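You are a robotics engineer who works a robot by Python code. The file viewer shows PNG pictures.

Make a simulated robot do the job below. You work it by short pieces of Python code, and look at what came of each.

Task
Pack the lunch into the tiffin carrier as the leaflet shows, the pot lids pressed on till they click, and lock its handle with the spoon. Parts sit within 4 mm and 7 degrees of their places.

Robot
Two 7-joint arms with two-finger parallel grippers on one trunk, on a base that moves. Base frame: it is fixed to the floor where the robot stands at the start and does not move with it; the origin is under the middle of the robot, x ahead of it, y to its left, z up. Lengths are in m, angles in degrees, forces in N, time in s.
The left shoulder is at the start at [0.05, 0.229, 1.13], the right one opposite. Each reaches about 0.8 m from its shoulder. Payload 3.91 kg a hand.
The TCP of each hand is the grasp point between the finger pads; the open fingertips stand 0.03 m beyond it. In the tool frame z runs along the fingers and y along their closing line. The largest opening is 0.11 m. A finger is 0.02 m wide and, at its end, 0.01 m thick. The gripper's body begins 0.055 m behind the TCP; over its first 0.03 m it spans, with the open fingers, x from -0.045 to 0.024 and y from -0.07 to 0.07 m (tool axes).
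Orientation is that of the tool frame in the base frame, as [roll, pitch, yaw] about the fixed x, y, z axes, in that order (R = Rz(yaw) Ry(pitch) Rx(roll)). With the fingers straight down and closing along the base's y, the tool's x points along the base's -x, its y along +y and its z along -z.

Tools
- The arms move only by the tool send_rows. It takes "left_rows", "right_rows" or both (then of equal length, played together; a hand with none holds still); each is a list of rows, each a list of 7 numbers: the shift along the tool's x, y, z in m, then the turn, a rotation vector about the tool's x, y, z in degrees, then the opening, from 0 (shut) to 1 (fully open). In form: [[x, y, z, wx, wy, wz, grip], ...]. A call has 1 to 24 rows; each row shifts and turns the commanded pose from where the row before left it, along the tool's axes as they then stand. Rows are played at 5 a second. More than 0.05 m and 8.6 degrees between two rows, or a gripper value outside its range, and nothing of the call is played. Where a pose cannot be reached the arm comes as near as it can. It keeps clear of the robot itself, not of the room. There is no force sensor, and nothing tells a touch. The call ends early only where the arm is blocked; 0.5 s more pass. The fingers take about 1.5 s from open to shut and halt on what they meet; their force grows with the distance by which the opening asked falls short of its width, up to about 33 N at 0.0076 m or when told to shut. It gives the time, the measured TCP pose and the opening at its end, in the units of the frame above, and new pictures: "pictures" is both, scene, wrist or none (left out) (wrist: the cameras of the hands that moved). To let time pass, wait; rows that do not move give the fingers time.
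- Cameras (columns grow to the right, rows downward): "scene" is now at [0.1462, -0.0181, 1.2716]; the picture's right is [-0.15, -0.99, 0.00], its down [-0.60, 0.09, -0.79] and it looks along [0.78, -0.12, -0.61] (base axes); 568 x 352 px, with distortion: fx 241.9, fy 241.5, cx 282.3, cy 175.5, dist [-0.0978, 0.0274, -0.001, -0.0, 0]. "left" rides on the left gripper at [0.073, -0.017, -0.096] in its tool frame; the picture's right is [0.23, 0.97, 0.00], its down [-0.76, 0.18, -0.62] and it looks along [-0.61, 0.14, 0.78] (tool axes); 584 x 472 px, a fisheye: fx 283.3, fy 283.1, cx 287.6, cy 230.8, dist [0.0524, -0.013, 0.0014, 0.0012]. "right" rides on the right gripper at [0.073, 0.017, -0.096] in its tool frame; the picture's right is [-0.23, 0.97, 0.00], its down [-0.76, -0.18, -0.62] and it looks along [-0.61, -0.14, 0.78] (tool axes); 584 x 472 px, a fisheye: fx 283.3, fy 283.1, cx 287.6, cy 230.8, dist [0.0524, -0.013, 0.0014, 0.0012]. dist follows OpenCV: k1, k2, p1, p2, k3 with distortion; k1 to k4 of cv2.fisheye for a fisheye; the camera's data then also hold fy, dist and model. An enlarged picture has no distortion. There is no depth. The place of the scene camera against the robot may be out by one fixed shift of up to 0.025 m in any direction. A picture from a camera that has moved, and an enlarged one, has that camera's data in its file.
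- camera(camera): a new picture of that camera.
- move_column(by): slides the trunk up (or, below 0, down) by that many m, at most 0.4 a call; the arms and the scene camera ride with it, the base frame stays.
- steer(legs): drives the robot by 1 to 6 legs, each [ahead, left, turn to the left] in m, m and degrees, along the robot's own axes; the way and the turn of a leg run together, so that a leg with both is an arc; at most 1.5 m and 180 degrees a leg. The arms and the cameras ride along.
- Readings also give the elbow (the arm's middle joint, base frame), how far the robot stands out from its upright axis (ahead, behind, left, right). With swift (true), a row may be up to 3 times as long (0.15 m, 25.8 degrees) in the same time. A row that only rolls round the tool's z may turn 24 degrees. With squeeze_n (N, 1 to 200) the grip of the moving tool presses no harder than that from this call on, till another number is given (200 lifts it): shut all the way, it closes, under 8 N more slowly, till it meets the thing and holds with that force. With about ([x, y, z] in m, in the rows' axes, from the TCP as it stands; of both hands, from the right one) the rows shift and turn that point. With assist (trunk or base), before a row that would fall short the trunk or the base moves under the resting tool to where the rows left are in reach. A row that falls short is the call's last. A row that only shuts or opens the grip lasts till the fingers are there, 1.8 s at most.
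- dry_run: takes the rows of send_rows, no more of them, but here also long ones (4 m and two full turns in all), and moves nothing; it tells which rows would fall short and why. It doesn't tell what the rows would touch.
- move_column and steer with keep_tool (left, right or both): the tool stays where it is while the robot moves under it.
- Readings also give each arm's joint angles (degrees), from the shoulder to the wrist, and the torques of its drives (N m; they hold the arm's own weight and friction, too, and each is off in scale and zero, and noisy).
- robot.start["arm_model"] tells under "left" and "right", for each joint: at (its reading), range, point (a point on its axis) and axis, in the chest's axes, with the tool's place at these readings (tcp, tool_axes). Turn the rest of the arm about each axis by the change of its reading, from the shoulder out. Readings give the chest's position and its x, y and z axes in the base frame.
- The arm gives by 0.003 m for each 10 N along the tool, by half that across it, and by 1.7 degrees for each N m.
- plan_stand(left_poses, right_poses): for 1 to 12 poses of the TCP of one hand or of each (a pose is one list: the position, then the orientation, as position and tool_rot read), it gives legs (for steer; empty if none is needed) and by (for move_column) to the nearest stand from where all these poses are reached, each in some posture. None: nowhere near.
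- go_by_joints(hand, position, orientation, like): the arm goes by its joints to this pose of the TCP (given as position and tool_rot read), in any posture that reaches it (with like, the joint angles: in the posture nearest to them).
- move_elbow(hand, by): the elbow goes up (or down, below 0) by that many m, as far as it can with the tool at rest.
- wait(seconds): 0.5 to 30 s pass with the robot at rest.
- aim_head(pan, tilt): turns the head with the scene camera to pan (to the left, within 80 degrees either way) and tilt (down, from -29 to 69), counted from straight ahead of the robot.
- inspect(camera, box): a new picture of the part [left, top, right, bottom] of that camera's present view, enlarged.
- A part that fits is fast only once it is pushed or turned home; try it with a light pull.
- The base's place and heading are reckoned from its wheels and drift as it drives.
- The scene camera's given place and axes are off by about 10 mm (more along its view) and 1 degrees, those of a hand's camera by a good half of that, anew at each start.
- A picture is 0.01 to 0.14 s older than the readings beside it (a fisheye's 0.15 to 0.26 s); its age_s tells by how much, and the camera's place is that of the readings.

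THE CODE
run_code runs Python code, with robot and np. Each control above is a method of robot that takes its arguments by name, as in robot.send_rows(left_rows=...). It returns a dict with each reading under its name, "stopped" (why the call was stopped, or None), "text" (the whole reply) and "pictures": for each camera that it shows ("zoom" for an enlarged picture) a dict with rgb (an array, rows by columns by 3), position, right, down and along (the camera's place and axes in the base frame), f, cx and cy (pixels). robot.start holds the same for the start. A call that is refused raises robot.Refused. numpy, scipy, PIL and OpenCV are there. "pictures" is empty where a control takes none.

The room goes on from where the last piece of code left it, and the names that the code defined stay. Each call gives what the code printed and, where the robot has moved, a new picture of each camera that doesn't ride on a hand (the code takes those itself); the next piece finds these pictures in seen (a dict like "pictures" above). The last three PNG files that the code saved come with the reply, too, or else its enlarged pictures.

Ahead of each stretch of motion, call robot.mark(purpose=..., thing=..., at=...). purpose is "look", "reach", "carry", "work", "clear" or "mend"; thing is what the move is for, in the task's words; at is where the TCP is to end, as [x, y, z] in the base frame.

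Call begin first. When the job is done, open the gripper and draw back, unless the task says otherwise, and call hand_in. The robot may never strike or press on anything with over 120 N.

Request:
begin()

```text
The code runs in /workdir/runs/start0.
time_s: 0.0
left_position: [0.4052, 0.0964, 1.1662]
left_tool_rot: [-180.0, 0.0, -180.0]
left_opening: 0.11
left_joint angles: [114.9, 28.5, -80.0, 95.0, -65.1, 108.7, -107.3]
left_joint torques: [10.93, 0.73, 4.14, -1.85, -0.12, 0.05, 0.06]
left_elbow: [0.3029, 0.3616, 1.2523]
right_position: [0.3486, -0.2265, 1.1552]
right_tool_rot: [-180.0, -0.1, -180.0]
right_opening: 0.1101
right_joint angles: [111.8, 53.8, -73.0, 113.3, -62.2, 115.2, -112.2]
right_joint torques: [9.91, -1.45, 4.66, -2.04, -0.02, 0.01, 0.03]
right_elbow: [0.2347, -0.4694, 1.2078]
trunk travel left (down, up): [-0.35, 0.153]
robot x, y, heading: [-0.0001, -0.0025, 0.1]
stands out: [0.45, 0.295, 0.424, 0.535]
chest position: [-0.0015, 0.0003, 1.1306]
chest axes: [[1.0, 0.0, 0.0], [0.0, 1.0, 0.0], [0.0, 0.0, 1.0]]
head pan, tilt: [-8.8, 37.6]
at 0 s; pictures: scene
```

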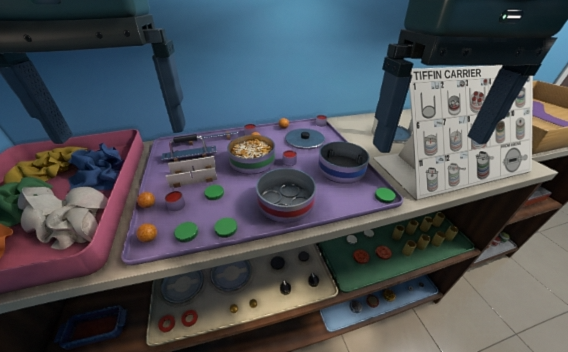

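```python
from PIL import Image
print(robot.start.keys())
print(robot.start['arm_model'])
def save(p,name):
    Image.fromarray(p['rgb']).save(name)
r=robot.inspect(camera='scene',box=[395,55,545,205]); save(r['pictures']['zoom'],'a.png'); print(r['text'])
r=robot.inspect(camera='scene',box=[120,110,280,270]); save(r['pictures']['zoom'],'b.png')
r=robot.inspect(camera='scene',box=[240,100,410,250]); save(r['pictures']['zoom'],'c.png')
print({k:(v if k!='rgb' else v.shape) for k,v in r['pictures']['zoom'].items()})
```

```text
dict_keys(['stopped', 'text', 'time_s', 'left_position', 'left_tool_rot', 'left_opening', 'left_joint angles', 'left_joint torques', 'left_elbow', 'right_position', 'right_tool_rot', 'right_opening', 'right_joint angles', 'right_joint torques', 'right_elbow', 'trunk travel left (down, up)', 'robot x, y, heading', 'stands out', 'chest position', 'chest axes', 'head pan, tilt', 'pictures', 'arm_model'])
{'left': {'at': [114.9, 28.52, -80.04, 95.04, -65.06, 108.69, -107.27], 'range': [[-66.0, 170.0], [-23.0, 147.0], [-147.0, 147.0], [2.0, 144.0], [-164.0, 164.0], [-115.0, 115.0], [-172.0, 172.0]], 'point': [[0.05, 0.1646, 0.0], [0.05, 0.229, 0.0], [0.1241, 0.2734, 0.0344], [0.3041, 0.3597, 0.1218], [0.3477, 0.2809, 0.1606], [0.4053, 0.0965, 0.2261], [0.4054, 0.0965, 0.1711]], 'axis': [[0.0, -1.0, 0.0], [-0.421, 0.0, 0.907], [-0.7969, -0.4775, -0.3699], [0.4896, -0.1519, -0.8586], [-0.2824, 0.904, -0.321], [0.9545, 0.2983, 0.0003], [-0.0004, 0.0004, 1.0]], 'slides': [False, False, False, False, False, False, False], 'tcp': [0.4054, 0.0964, 0.0361], 'tool_axes': [[-1.0, -0.0015, -0.0004], [-0.0015, 1.0, -0.0004], [0.0004, -0.0004, -1.0]]}, 'right': {'at': [111.85, 53.82, -73.04, 113.32, -62.17, 115.16, -112.18], 'range': [[-66.0, 170.0], [-23.0, 147.0],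 [-147.0, 147.0], [2.0, 144.0], [-164.0, 164.0], [-115.0, 115.0], [-172.0, 172.0]], 'point': [[0.05, -0.1646, 0.0], [0.05, -0.229, 0.0], [0.101, -0.3041, 0.0204], [0.232, -0.4679, 0.0793], [0.2797, -0.3978, 0.1286], [0.3494, -0.2269, 0.2154], [0.3494, -0.2268, 0.1604]], 'axis': [[0.0, -1.0, 0.0], [0.3721, 0.0, -0.9282], [0.548, -0.8071, 0.2197], [-0.5744, -0.1722, 0.8002], [0.3415, 0.8381, 0.4255], [-0.926, 0.3775, -0.0002], [0.0003, 0.0003, -1.0]], 'slides': [False, False, False, False, False, False, False], 'tcp': [0.3494, -0.2268, 0.0254], 'tool_axes': [[-1.0, 0.0, -0.0003], [0.0, 1.0, 0.0003], [0.0003, 0.0003, -1.0]]}}
2.14 times; it has an f, cx and cy of its own
{'position': array([ 0.1462, -0.0181,  1.2716]), 'right': array([-0.1524, -0.9883,  0.    ]), 'down': array([-0.6036,  0.0931, -0.7918]), 'along': array([ 0.7826, -0.1207, -0.6107]), 'f': 545.3, 'cx': 182.9, 'cy': 176.3, 'age_s': 0.018, 'rgb': (351, 568, 3)}
at 0 s; pictures: a.png, b.png, c.png
```

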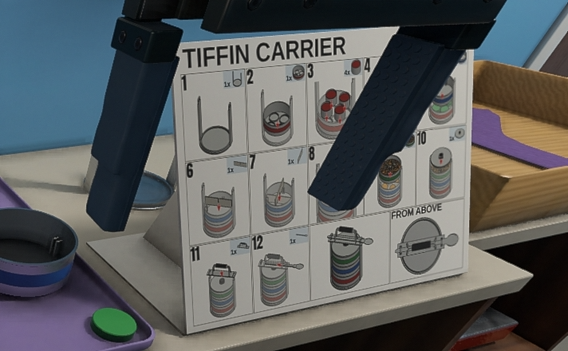

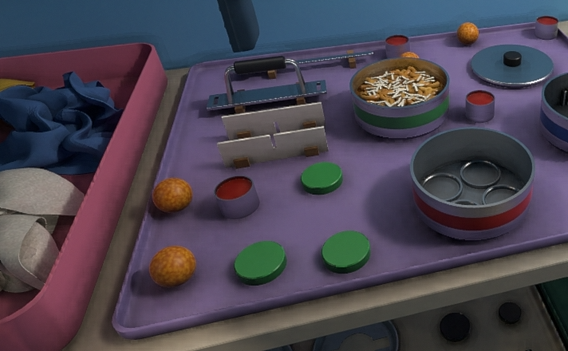

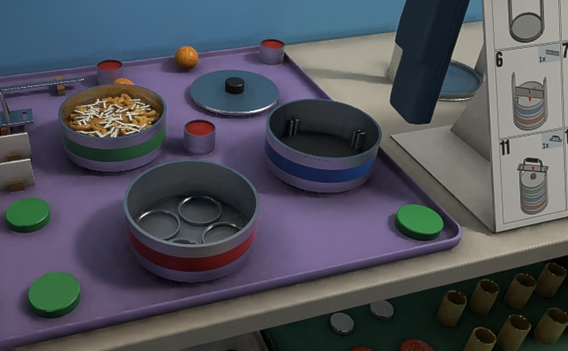

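```python
r=robot.camera(camera='left'); save(r['pictures']['left'],'a.png'); print({k:(v if k!='rgb' else v.shape) for k,v in r['pictures']['left'].items()})
r=robot.camera(camera='right'); save(r['pictures']['right'],'b.png');print({k:(v if k!='rgb' else v.shape) for k,v in r['pictures']['right'].items()})
r=robot.camera(camera='scene'); p=r['pictures']['scene']; print({k:(v if k!='rgb' else v.shape) for k,v in p.items()})
Image.fromarray(p['rgb']).resize((1136,704),Image.LANCZOS).save('c.png')
```

```text
{'position': array([0.3339, 0.08  , 1.261 ]), 'right': array([-2.289e-01,  9.735e-01, -6.000e-04]), 'down': array([0.7604, 0.1792, 0.6243]), 'along': array([ 0.6078,  0.1424, -0.7812]), 'f': 283.3, 'cx': 287.6, 'cy': 230.8, 'fy': 283.1, 'dist': array([ 0.0524, -0.013 ,  0.0014,  0.0012]), 'model': 'fisheye', 'age_s': 0.234, 'rgb': (472, 584, 3)}
{'position': array([ 0.276 , -0.2093,  1.2503]), 'right': array([0.2266, 0.9739, 0.0019]), 'down': array([ 0.7619, -0.1786,  0.6225]), 'along': array([ 0.6066, -0.1397, -0.7826]), 'f': 283.3, 'cx': 287.6, 'cy': 230.8, 'fy': 283.1, 'dist': array([ 0.0524, -0.013 ,  0.0014,  0.0012]), 'model': 'fisheye', 'age_s': 0.2, 'rgb': (472, 584, 3)}
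{'position': array([ 0.1462, -0.0181,  1.2716]), 'right': array([-0.1524, -0.9883,  0.    ]), 'down': array([-0.6036,  0.0931, -0.7918]), 'along': array([ 0.7826, -0.1207, -0.6107]), 'f': 241.9, 'cx': 282.3, 'cy': 175.5, 'fy': 241.5, 'dist': array([-0.0978,  0.0274, -0.001 , -0.    ,  0.    ]), 'model': 'radial', 'age_s': 0.018, 'rgb': (352, 568, 3)}
at 0 s; pictures: a.png, b.png, c.png
```

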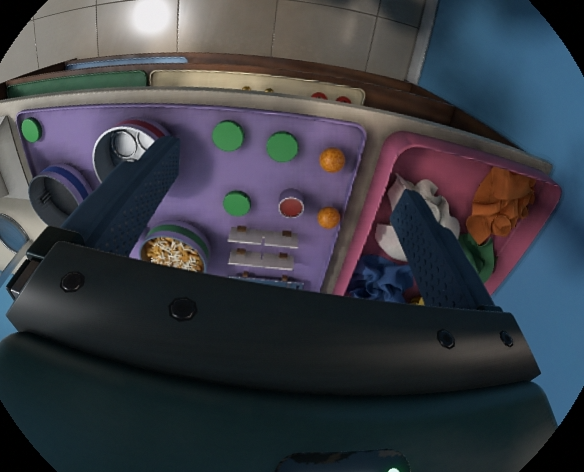

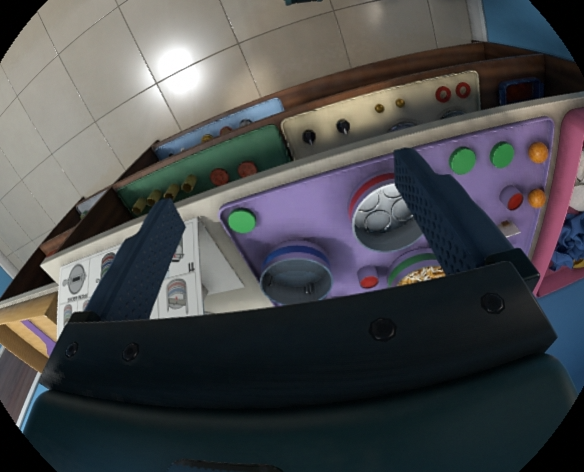

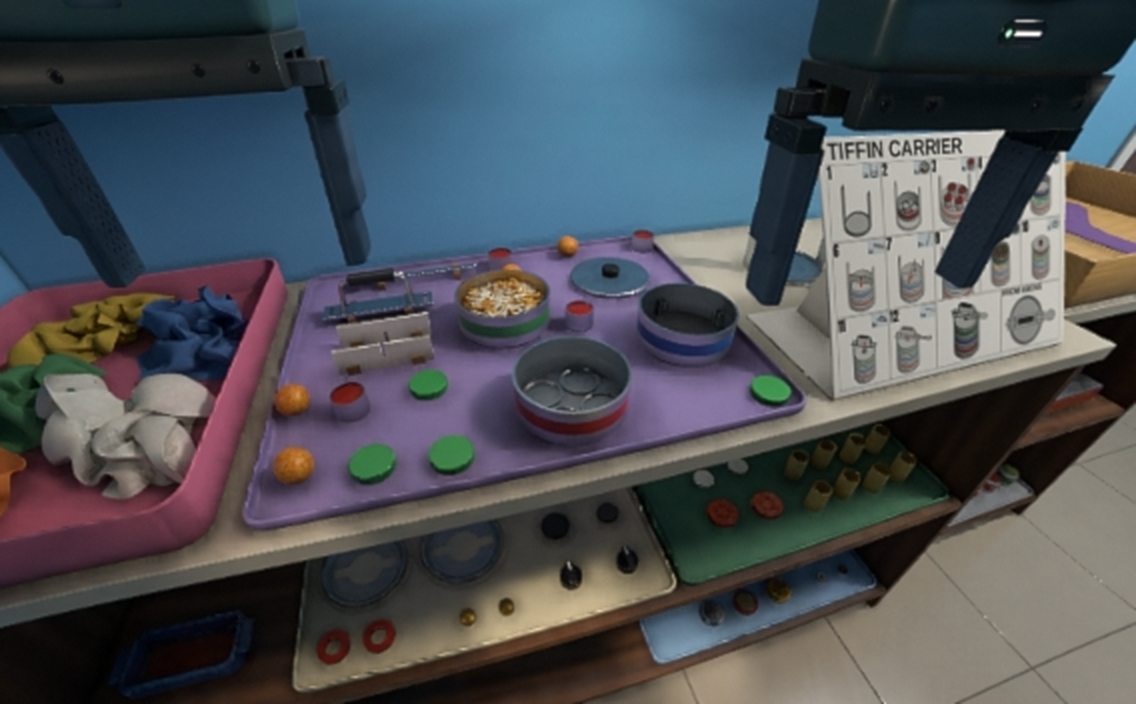

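```python
def zoom(cam,box,name,scale=2):
    r=robot.inspect(camera=cam,box=box); p=r['pictures']['zoom']
    im=Image.fromarray(p['rgb']); im=im.resize((int(im.width*scale),int(im.height*scale)),Image.LANCZOS); im.save(name); return p
zoom('scene',[408,68,500,125],'a.png')
zoom('scene',[410,108,502,165],'b.png')
zoom('scene',[410,143,502,200],'c.png')
```

```text
at 0 s; pictures: a.png, b.png, c.png
```

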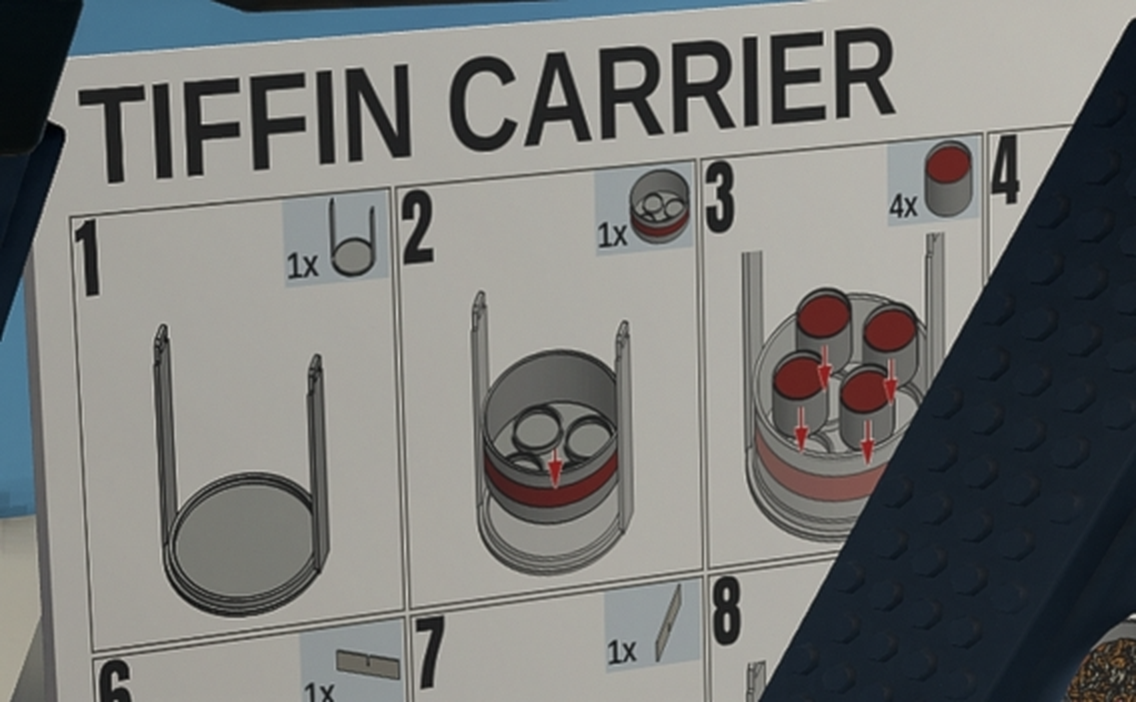

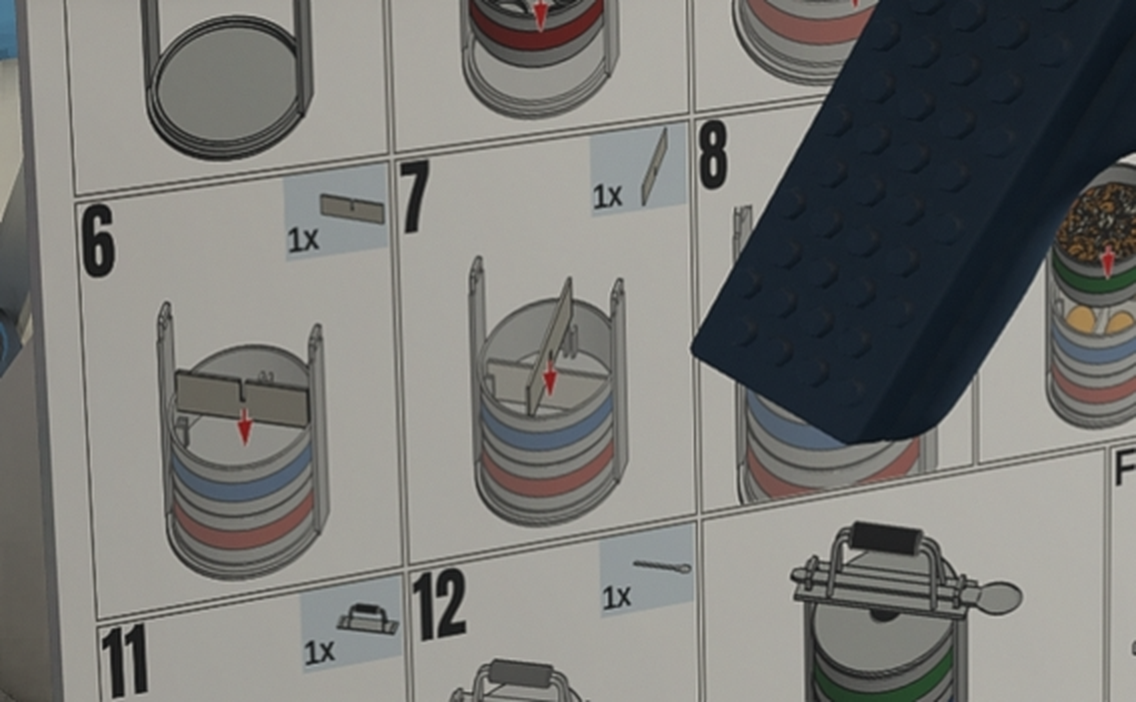

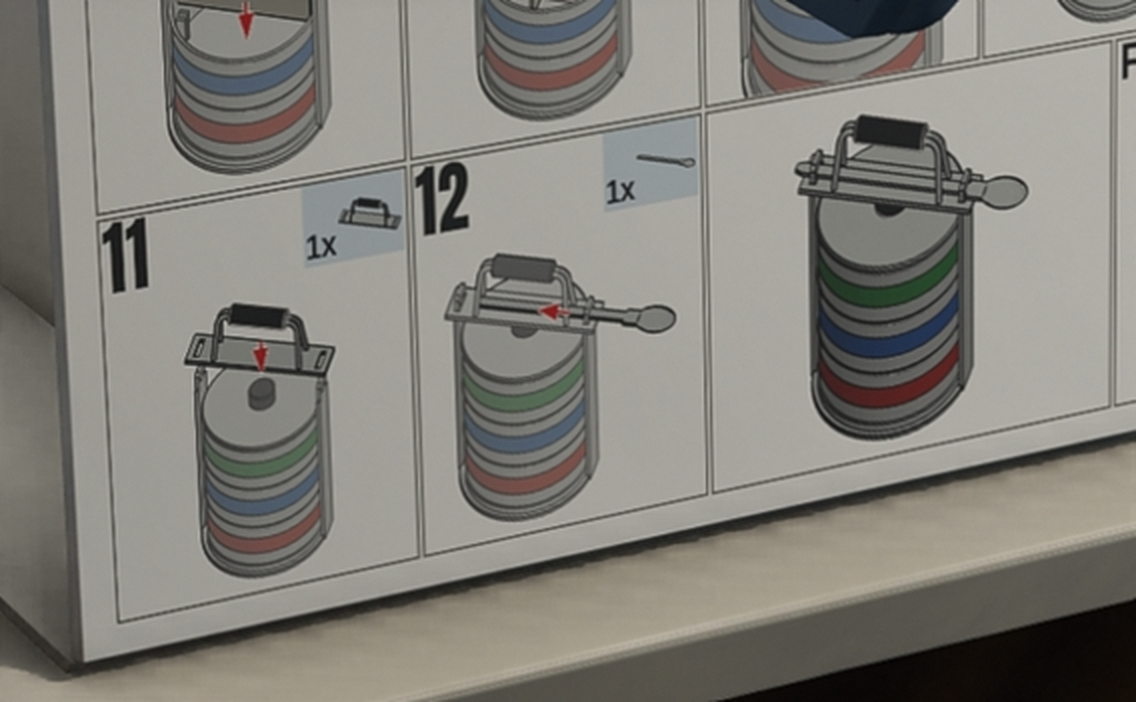

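```python
zoom('scene',[460,130,552,187],'a.png')
zoom('scene',[470,65,562,135],'b.png')
zoom('scene',[350,80,442,165],'c.png')
```

```text
at 0 s; pictures: a.png, b.png, c.png
```

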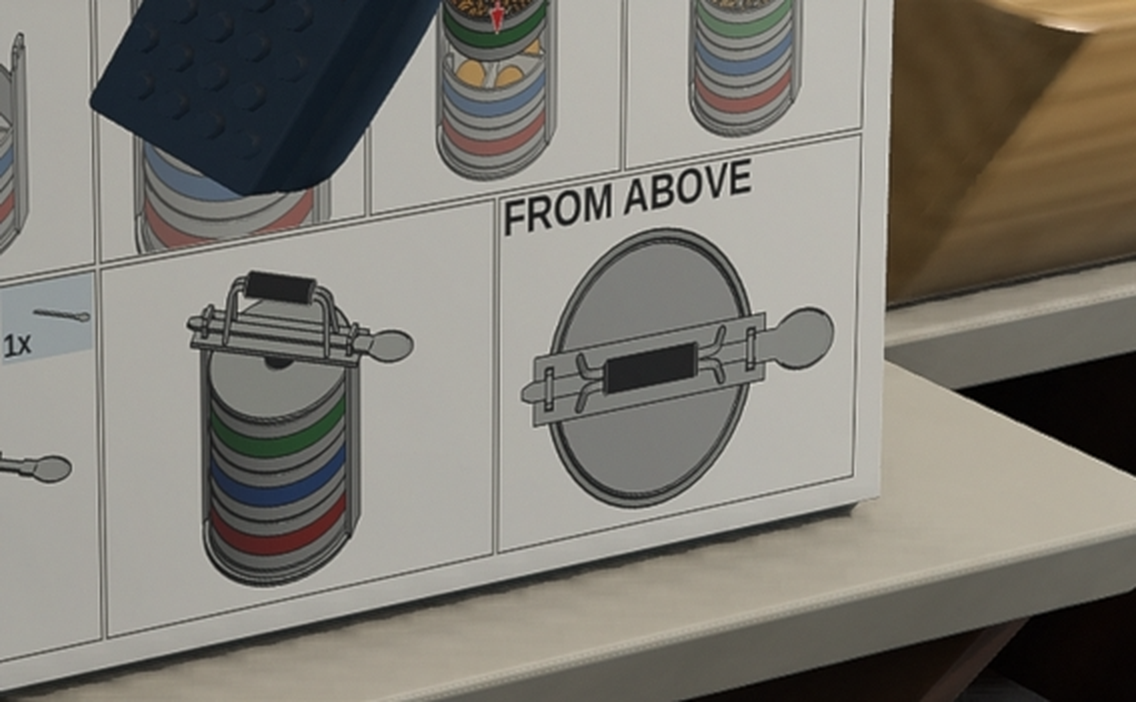

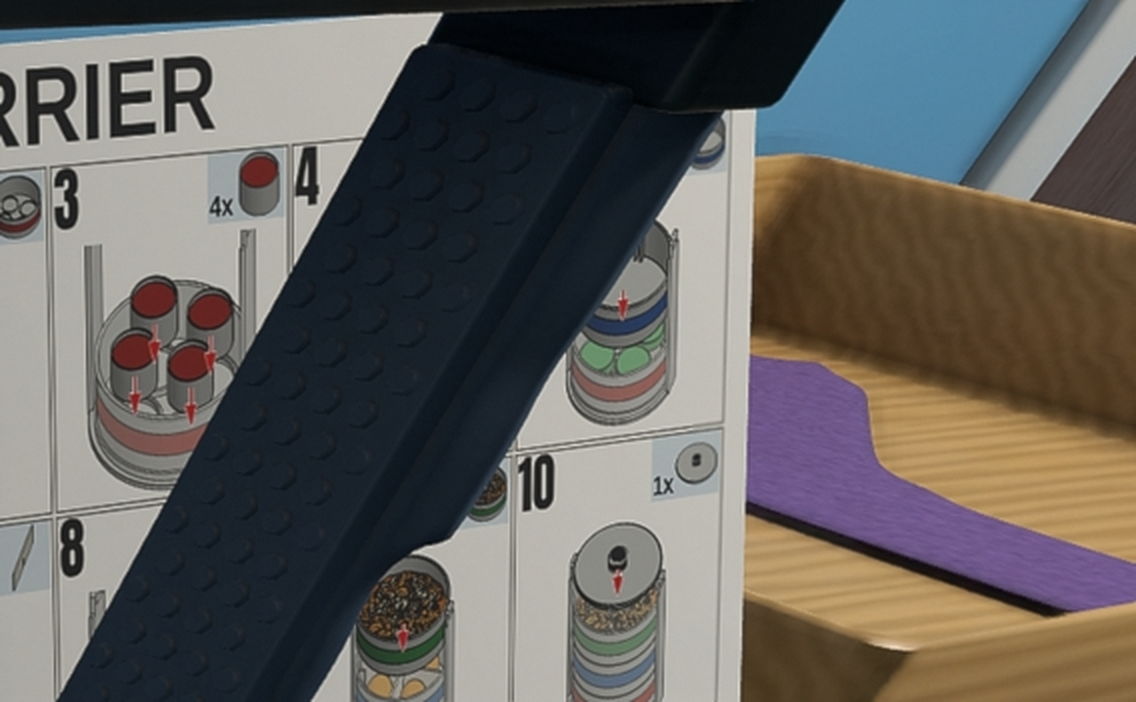

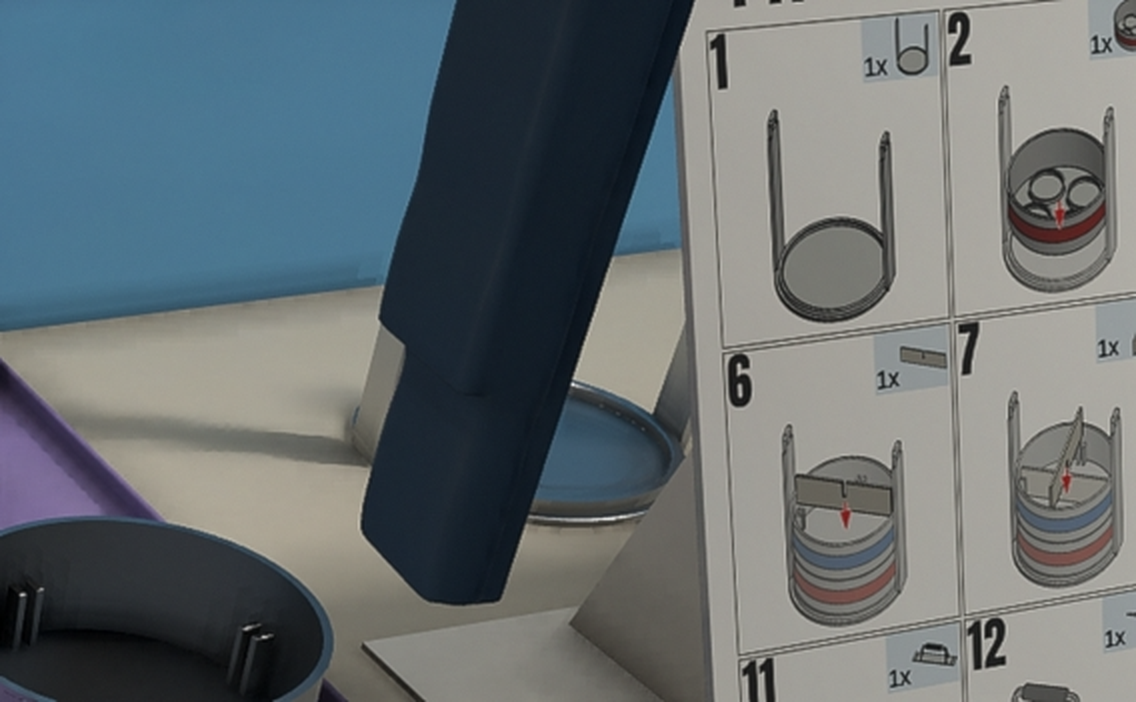

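```python
import cv2
from scipy.spatial.transform import Rotation as Rot
def ray(p,u,v):
    if p.get('model')=='fisheye':
        K=np.array([[p['f'],0,p['cx']],[0,p['fy'],p['cy']],[0,0,1.]])
        x=cv2.fisheye.undistortPoints(np.array([[[u,v]]],float),K,np.array(p['dist'],float))[0,0]
    elif p.get('model')=='radial':
        K=np.array([[p['f'],0,p['cx']],[0,p['fy'],p['cy']],[0,0,1.]])
        x=cv2.undistortPointsIter(np.array([[[u,v]]],float),K,np.array(p['dist'],float),None,None,(3,100,1e-9))[0,0]
    else:
        x=np.array([(u-p['cx'])/p['f'],(v-p['cy'])/p['f']])
    d=x[0]*np.array(p['right'])+x[1]*np.array(p['down'])+np.array(p['along'])
    return np.array(p['position']),d/np.linalg.norm(d)
def proj(p,X):
    X=np.atleast_2d(X)-np.array(p['position'])
    c=np.stack([X@p['right'],X@p['down'],X@p['along']],1)
    if p.get('model')=='fisheye':
        r=np.hypot(c[:,0],c[:,1]); th=np.arctan2(r,c[:,2]); k=p['dist']
        td=th*(1+k[0]*th**2+k[1]*th**4+k[2]*th**6+k[3]*th**8); s=td/np.maximum(r,1e-12)
        return np.stack([p['f']*c[:,0]*s+p['cx'],p['fy']*c[:,1]*s+p['cy']],1)
    x=c[:,0]/c[:,2]; y=c[:,1]/c[:,2]
    if p.get('model')=='radial':
        k1,k2,p1,p2,k3=p['dist']; r2=x*x+y*y; s=1+k1*r2+k2*r2**2+k3*r2**3
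        x,y=x*s+2*p1*x*y+p2*(r2+2*x*x),y*s+p1*(r2+2*y*y)+2*p2*x*y
        return np.stack([p['f']*x+p['cx'],p['fy']*y+p['cy']],1)
    return np.stack([p['f']*x+p['cx'],p['f']*y+p['cy']],1)
def tri(obs):
    A=np.zeros((3,3));b=np.zeros(3);L=[]
    for p,u,v in obs:
        o,d=ray(p,u,v);M=np.eye(3)-np.outer(d,d);A+=M;b+=M@o;L.append((o,M))
    X=np.linalg.solve(A,b); return X,[float(np.linalg.norm(M@(X-o))) for o,M in L]
def onz(p,u,v,z):
    o,d=ray(p,u,v); return o+d*(z-o[2])/d[2]
S0=robot.camera(camera='scene')['pictures']['scene'];L0=robot.camera(camera='left')['pictures']['left'];R0=robot.camera(camera='right')['pictures']['right']
np.set_printoptions(precision=4,suppress=True)
for n,o in dict(lidA=[(S0,186,230.5),(L0,282.5,146.5),(R0,502,154)],lidB=[(S0,225.5,226),(L0,228,136),(R0,462,160)],lidC=[(S0,214,190.5),(L0,237,203.5)],lidD=[(S0,385,194),(L0,30,131),(R0,241,221)],ball1=[(S0,146.5,232.5),(L0,332,160),(R0,538,153)],ball2=[(S0,145.5,200),(L0,329,217),(R0,536,198)],pot=[(S0,174,196),(L0,291,207),(R0,515,201)]).items():
    print(n,tri(o), tri(o[1:]) if len(o)>2 else '')
```

```text
lidA (array([0.4883, 0.115 , 0.8774]), [0.01596983157938752, 0.008442169738400413, 0.008897170064923292]) (array([0.488 , 0.1074, 0.8731]), [0.00239174783169998, 0.002391747831700022])
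lidB (array([0.4895, 0.0344, 0.877 ]), [0.015427531506054396, 0.007904611620189253, 0.009199037000678216]) (array([0.489 , 0.0269, 0.872 ]), [0.002623577121771094, 0.002623577121771162])
lidC (array([0.5541, 0.0639, 0.9334]), [0.0046476881191188715, 0.004647688119118934]) 
lidD (array([ 0.5226, -0.335 ,  0.8846]), [0.01028185411801862, 0.006959970801785899, 0.0079811356174905]) (array([ 0.5242, -0.3452,  0.8746]), [0.0042811335585112575, 0.00428113355851122])
ball1 (array([0.4872, 0.1905, 0.8872]), [0.016810758953204216, 0.010116681494934042, 0.008331473855133087]) (array([0.4862, 0.18  , 0.8874]), [0.0029098806784922607, 0.0029098806784922386])
ball2 (array([0.5881, 0.2194, 0.8852]), [0.018407055868297433, 0.011110345185752778, 0.008688427721677423]) (array([0.586 , 0.2081, 0.8848]), [0.0029093287385609044, 0.0029093287385609976])
pot (array([0.5741, 0.1486, 0.9   ]), [0.016709968880507388, 0.009319435657687157, 0.008749632834662843]) (array([0.5737, 0.1405, 0.8961]), [0.002638706650791335, 0.002638706650791223])
at 0 s; pictures: none, as the robot has not moved
```

```python
for n,(u,v,z) in dict(frame=(392,133,.865),leafL=(418,198,.86),leafR=(531,172,.86),leafBack=(375,158,.86),wall1=(350,115,.86),wall2=(143,143,.86),edge1=(120,272,.86),edge2=(555,172,.86),red=(286,186,.91),blue=(344,156,.91),green=(251,146,.91),lid=(305,138,.87),lidA=(186,230.5,.875),lidD=(385,194,.875),ball1=(146.5,232.5,.885),pot=(174,196,.897)).items():
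    print(n,onz(S0,u,v,z))
print(robot.start['text'])
zoom('scene',[150,115,245,195],'a.png')
zoom('scene',[215,110,335,170],'b.png')
zoom('scene',[245,160,340,225],'c.png')
```

```text
frame [ 0.8584 -0.5353  0.865 ]
leafL [ 0.5273 -0.4276  0.86  ]
leafR [ 0.5728 -0.8599  0.86  ]
leafBack [ 0.718  -0.3993  0.86  ]
wall1 [ 1.0426 -0.4445  0.86  ]
wall2 [0.9326 0.3555 0.86  ]
edge1 [0.4225 0.2518 0.86  ]
edge2 [ 0.5605 -0.9382  0.86  ]
red [ 0.5688 -0.092   0.91  ]
blue [ 0.6707 -0.271   0.91  ]
green [ 0.763  -0.0208  0.91  ]
lid [ 0.8566 -0.2061  0.87  ]
lidA [0.4974 0.1329 0.875 ]
lidD [ 0.541  -0.3369  0.875 ]
ball1 [0.4937 0.2111 0.885 ]
pot [0.5871 0.1687 0.897 ]
time_s: 0.0
left_position: [0.4052, 0.0964, 1.1662]
left_tool_rot: [-180.0, 0.0, -180.0]
left_opening: 0.11
left_joint angles: [114.9, 28.5, -80.0, 95.0, -65.1, 108.7, -107.3]
left_joint torques: [10.93, 0.73, 4.14, -1.85, -0.12, 0.05, 0.06]
left_elbow: [0.3029, 0.3616, 1.2523]
right_position: [0.3486, -0.2265, 1.1552]
right_tool_rot: [-180.0, -0.1, -180.0]
right_opening: 0.1101
right_joint angles: [111.8, 53.8, -73.0, 113.3, -62.2, 115.2, -112.2]
right_joint torques: [9.91, -1.45, 4.66, -2.04, -0.02, 0.01, 0.03]
right_elbow: [0.2347, -0.4694, 1.2078]
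trunk travel left (down, up): [-0.35, 0.153]
robot x, y, heading: [-0.0001, -0.0025, 0.1]
stands out: [0.45, 0.295, 0.424, 0.535]
chest position: [-0.0015, 0.0003, 1.1306]
chest axes: [[1.0, 0.0, 0.0], [0.0, 1.0, 0.0], [0.0, 0.0, 1.0]]
head pan, tilt: [-8.8, 37.6]
at 0 s; pictures: a.png, b.png, c.png
```

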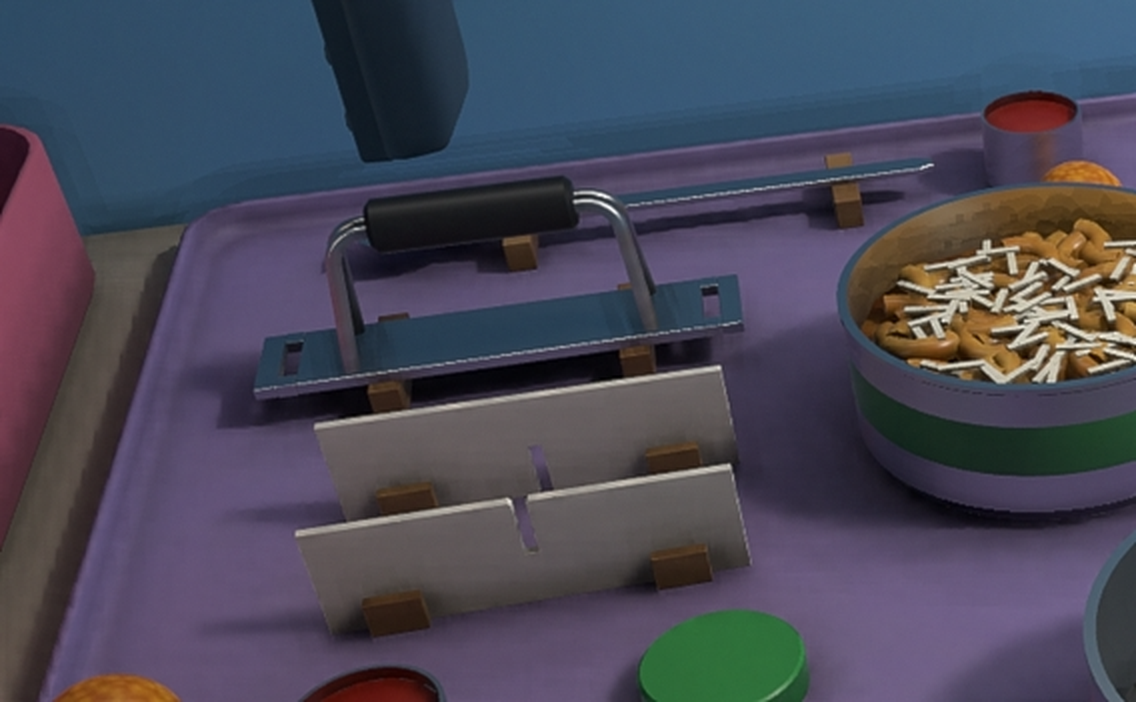

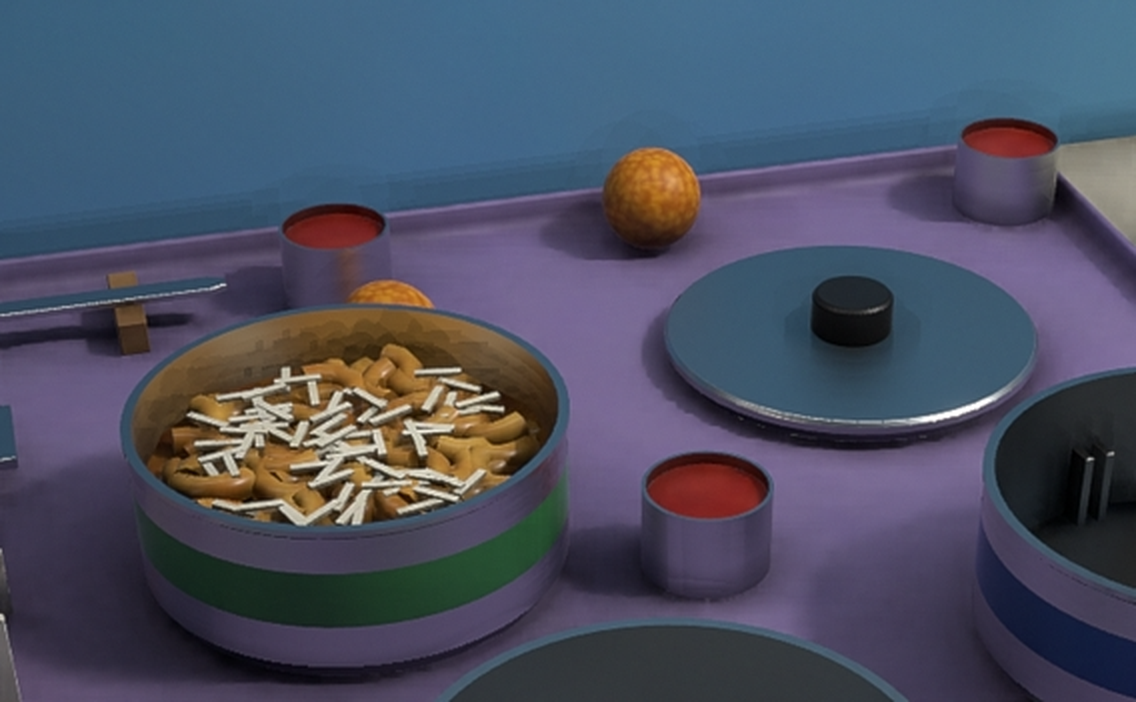

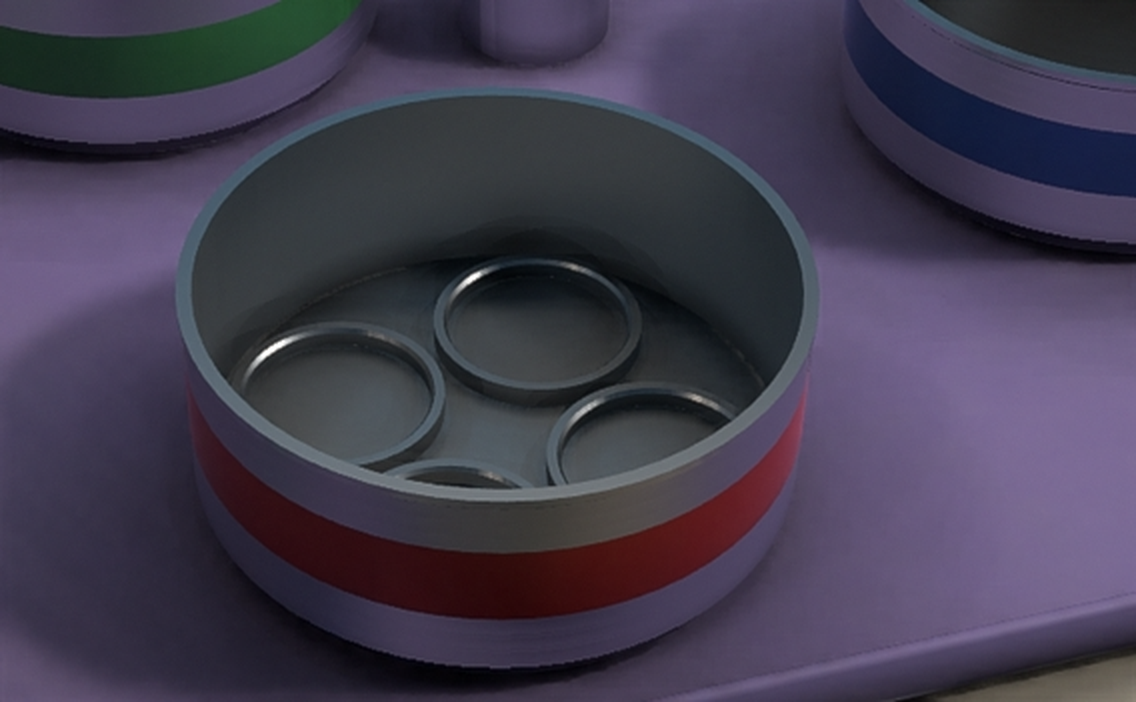

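```python
import time
print(onz(R0,303,2,0.3),onz(R0,303,2,0.0))
Z0={}
for n,b in dict(A=[110,170,250,270],B=[150,110,270,200],C=[220,105,345,185],D=[245,130,410,235]).items():
    Z0[n]=robot.inspect(camera='scene',box=b)['pictures']['zoom']
ZL0=robot.inspect(camera='left',box=[190,100,370,300])['pictures']['zoom']; save(ZL0,'a.png')
ZR0=robot.inspect(camera='right',box=[210,150,470,320])['pictures']['zoom']; save(ZR0,'b.png')
robot.mark(purpose='look',thing='room between the base and the counter',at=[0.3486,-0.2265,1.1552])
r=robot.aim_head(pan=-8.8,tilt=65); S1=r['pictures']['scene']; print(r['text'])
```

```text
[ 0.18   -0.1383  0.3   ] [ 0.1496 -0.1159  0.    ]
time_s: 1.3
left_position: [0.4052, 0.0965, 1.1662]
left_tool_rot: [-180.0, 0.0, -180.0]
left_opening: 0.11
left_joint angles: [114.9, 28.5, -80.0, 95.0, -65.1, 108.7, -107.3]
left_joint torques: [11.04, 0.56, 4.57, -2.1, -0.07, -0.02, 0.0]
left_elbow: [0.3029, 0.3616, 1.2523]
right_position: [0.3486, -0.2265, 1.1552]
right_tool_rot: [-180.0, -0.1, -180.0]
right_opening: 0.1101
right_joint angles: [111.8, 53.8, -73.0, 113.3, -62.2, 115.2, -112.2]
right_joint torques: [9.93, -1.65, 4.84, -1.99, -0.02, 0.04, 0.03]
right_elbow: [0.2347, -0.4694, 1.2078]
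trunk travel left (down, up): [-0.35, 0.153]
robot x, y, heading: [-0.0001, -0.0025, 0.1]
stands out: [0.45, 0.295, 0.424, 0.535]
chest position: [-0.0015, 0.0003, 1.1306]
chest axes: [[1.0, 0.0, 0.0], [0.0, 1.0, 0.0], [0.0, 0.0, 1.0]]
head pan, tilt: [-8.8, 65.1]
at 1 s; pictures: scene, a.png, b.png
```

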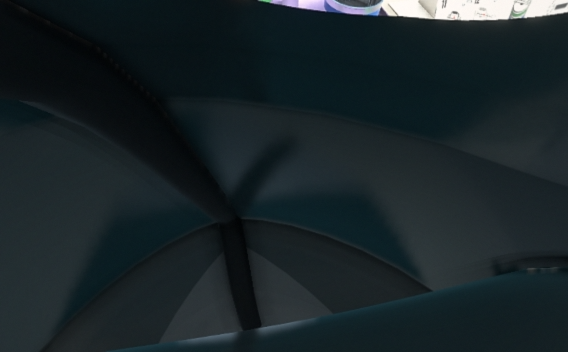

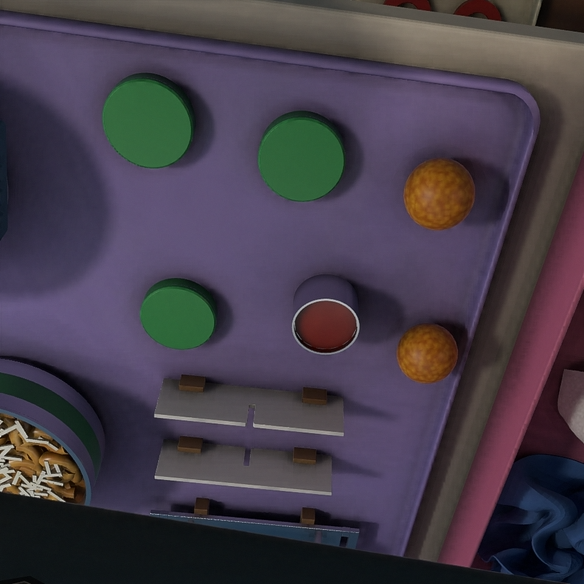

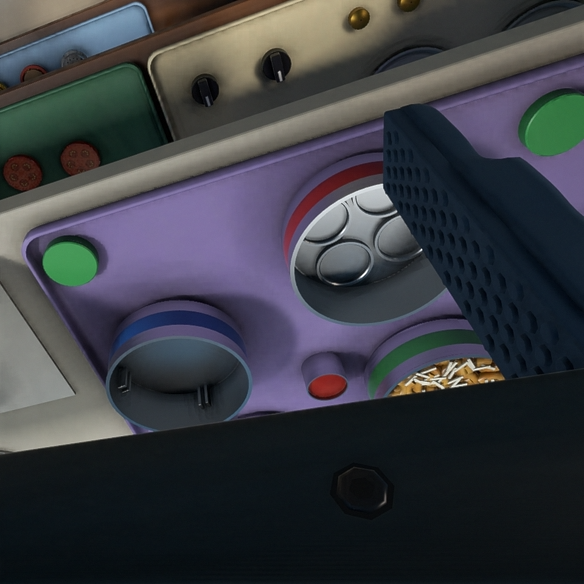

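```python
robot.mark(purpose='look',thing='carrier frame and leaflet',at=[0.3486,-0.2265,1.1552])
r=robot.aim_head(pan=-30,tilt=32); S2=r['pictures']['scene']; print(S2['position'],S2['along'])
Zb=zoom('right',[200,0,400,100],'a.png',1.5)
zoom('left',[150,0,400,120],'b.png',1.5)
```

```text
[ 0.1364 -0.0618  1.2835] [ 0.7346 -0.4235 -0.5301]
at 3 s; pictures: scene, a.png, b.png
```

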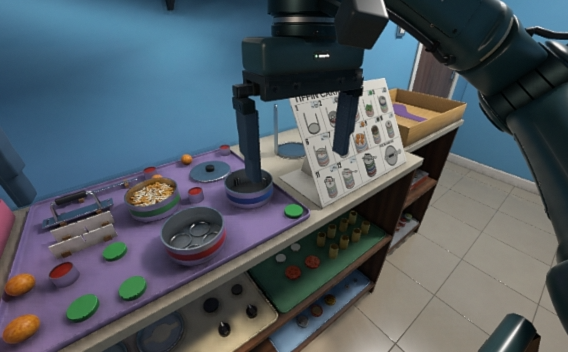

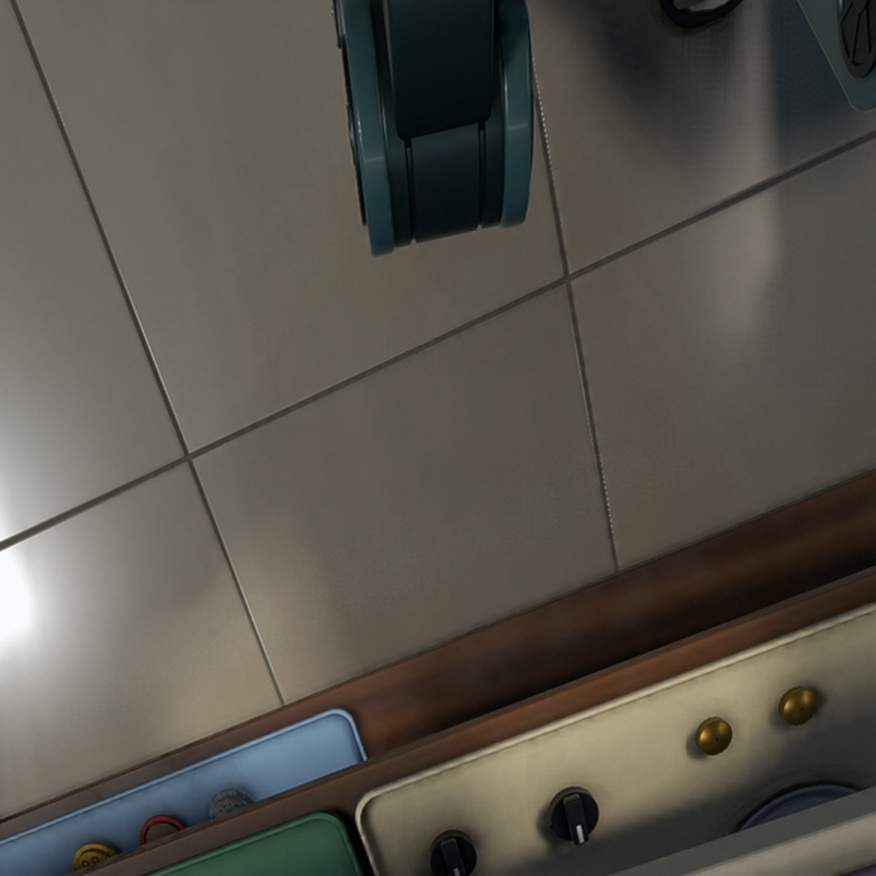

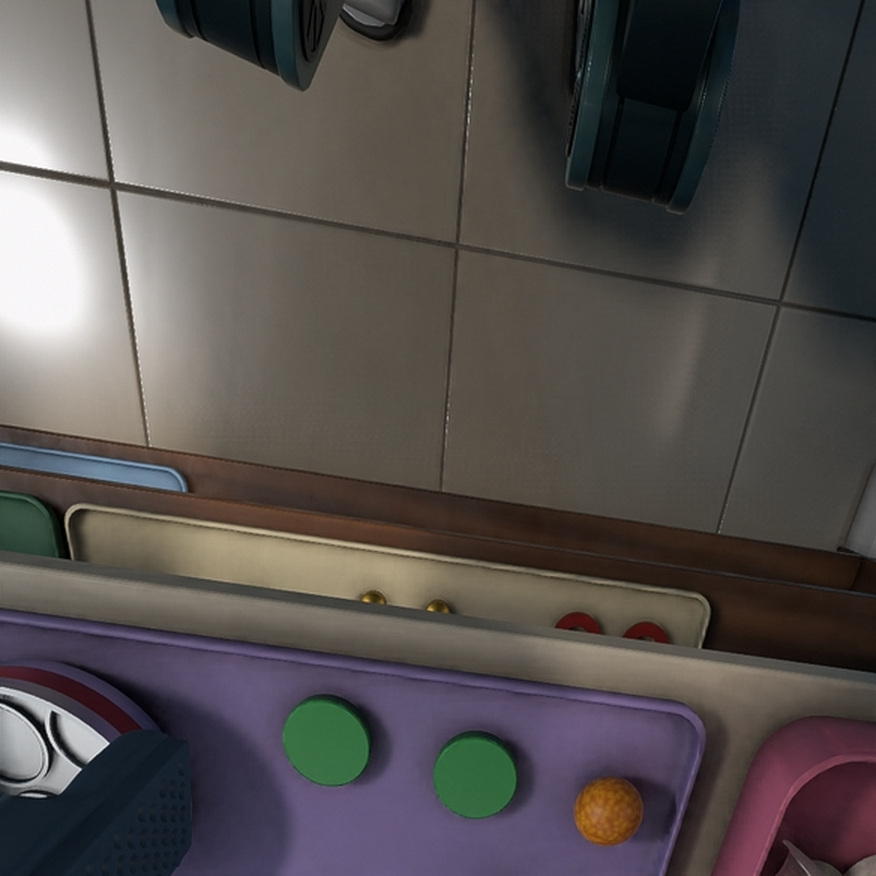

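```python
ZLb=robot.inspect(camera='left',box=[150,0,400,120])['pictures']['zoom']
print(tri([(Zb,525/1.5,222/1.5),(ZLb,305/1.5,88/1.5)]))
print(onz(ZLb,440/1.5,490/1.5,0),onz(ZLb,148/1.5,446/1.5,0),onz(ZLb,375/1.5,40/1.5,0.05))
zoom('scene',[335,75,410,130],'a.png')
zoom('scene',[330,115,410,165],'b.png')
ZF=zoom('scene',[240,95,340,170],'c.png')
```

```text
(array([ 0.1923, -0.0951,  0.427 ]), [0.007347513367035129, 0.007347513367035084])
[0.4341 0.0314 0.    ] [ 0.4769 -0.368   0.    ] [ 0.0691 -0.1041  0.05  ]
at 3 s; pictures: a.png, b.png, c.png
```

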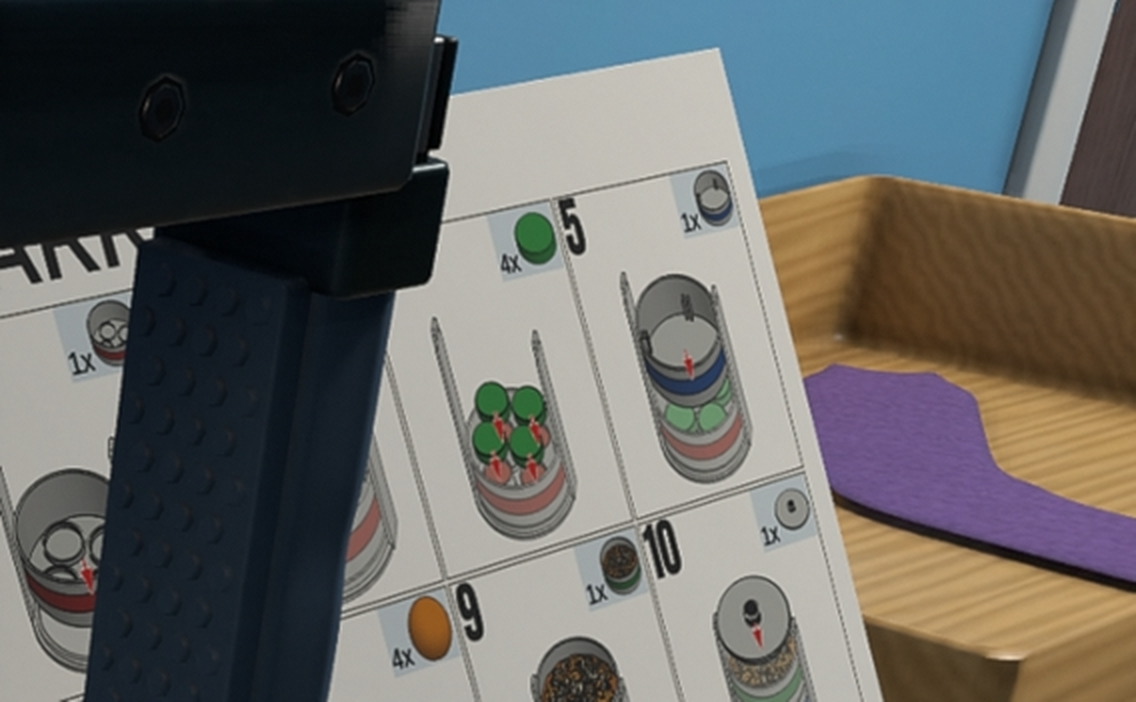

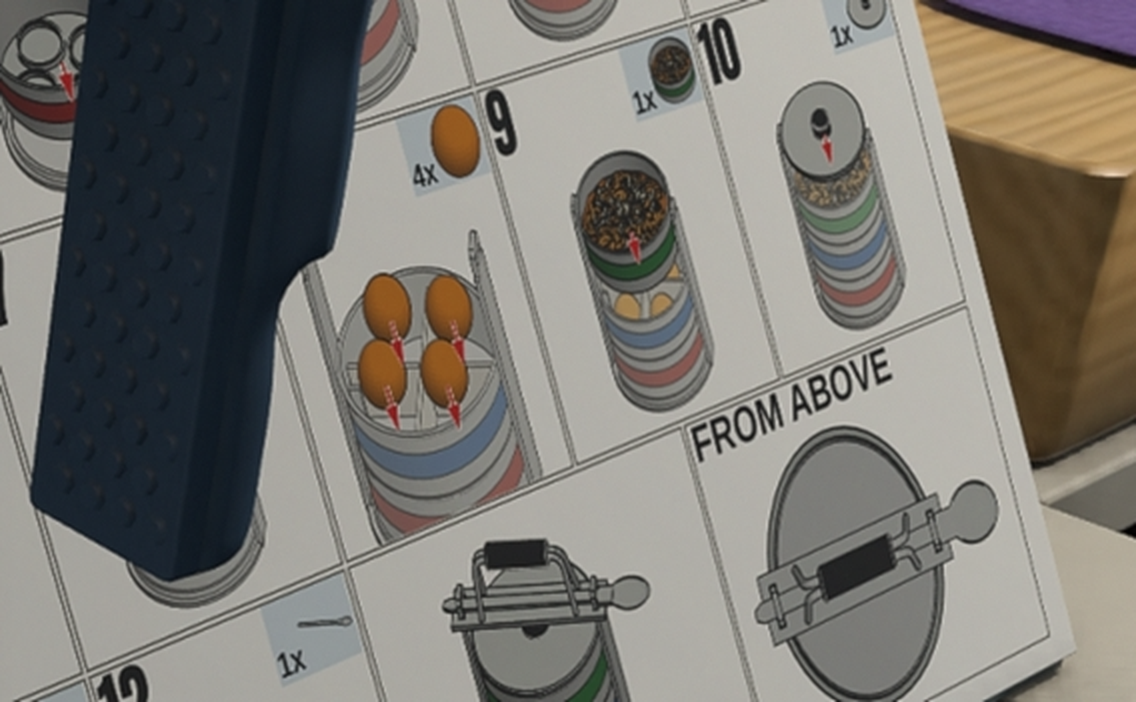

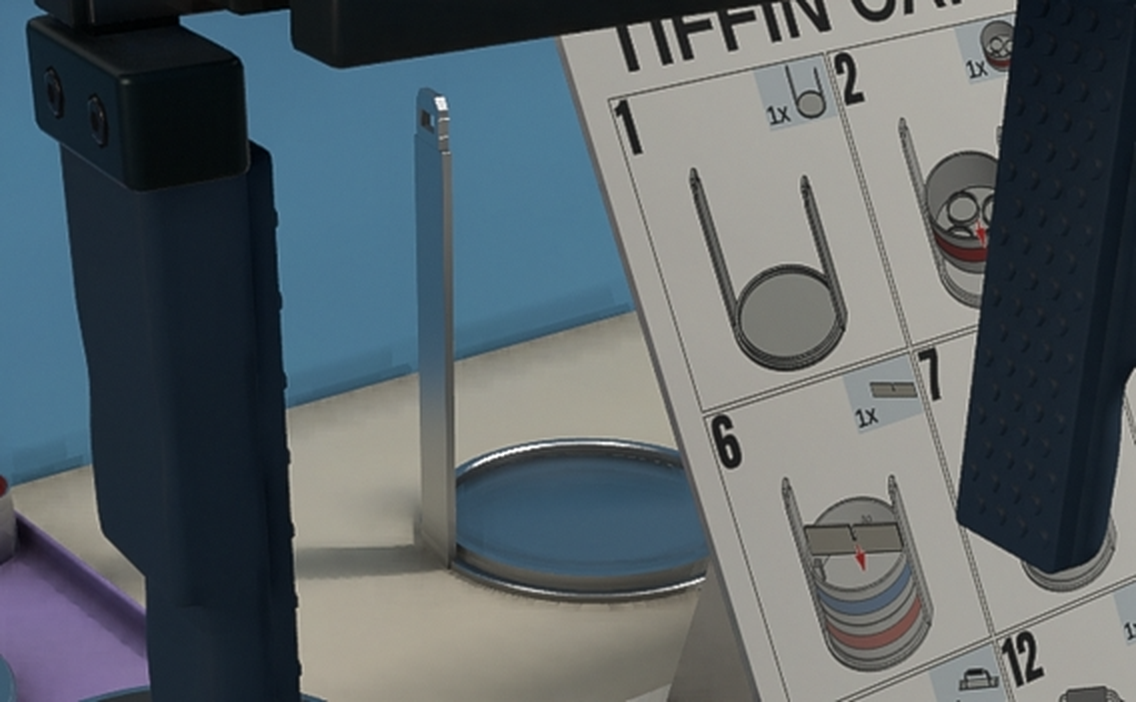

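```python
def toolR(rot): return Rot.from_euler('xyz',rot,degrees=True).as_matrix()
ST=robot.start
def grid(ims,name,cols=2):
    ims=[Image.fromarray(i) if isinstance(i,np.ndarray) else i for i in ims]
    w=max(i.width for i in ims);h=max(i.height for i in ims);rows=(len(ims)+cols-1)//cols
    o=Image.new('RGB',(w*cols,h*rows))
    for k,i in enumerate(ims): o.paste(i,((k%cols)*w,(k//cols)*h))
    o.save(name)
def bright(a,g=0.55): return (255*(a/255.)**g).astype(np.uint8)
def marks(p,pts,col=(255,255,0),im=None,r=2):
    im=(p['rgb'].copy() if im is None else im)
    for u,v in proj(p,pts):
        if abs(u)<5000 and abs(v)<5000: cv2.circle(im,(int(round(u*16)),int(round(v*16))),int(r*16),col,-1 if r<2 else 1,cv2.LINE_AA,4)
    return im
FZ={}
ims=[]
for h,P,boxes in (('left',L0,([125,120,215,210],[370,175,460,265])),('right',R0,([115,180,205,270],[370,135,460,225]))):
    R=toolR(ST[h+'_tool_rot']);T=np.array(ST[h+'_position'])
    pts=np.array([[x,y,0.03] for x in(-.01,.01) for y in (-.055,.055,-.065,.065)]+[[x,y,0.0] for x in(-.01,.01) for y in (-.055,.055)])@R.T+T
    for k,b in enumerate(boxes):
        z=robot.inspect(camera=h,box=b)['pictures']['zoom'];FZ[h,k]=z
        ims.append(marks(z,pts,im=bright(z['rgb']),r=3))
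grid(ims,'a.png')
```

```text
at 3 s; pictures: a.png
```

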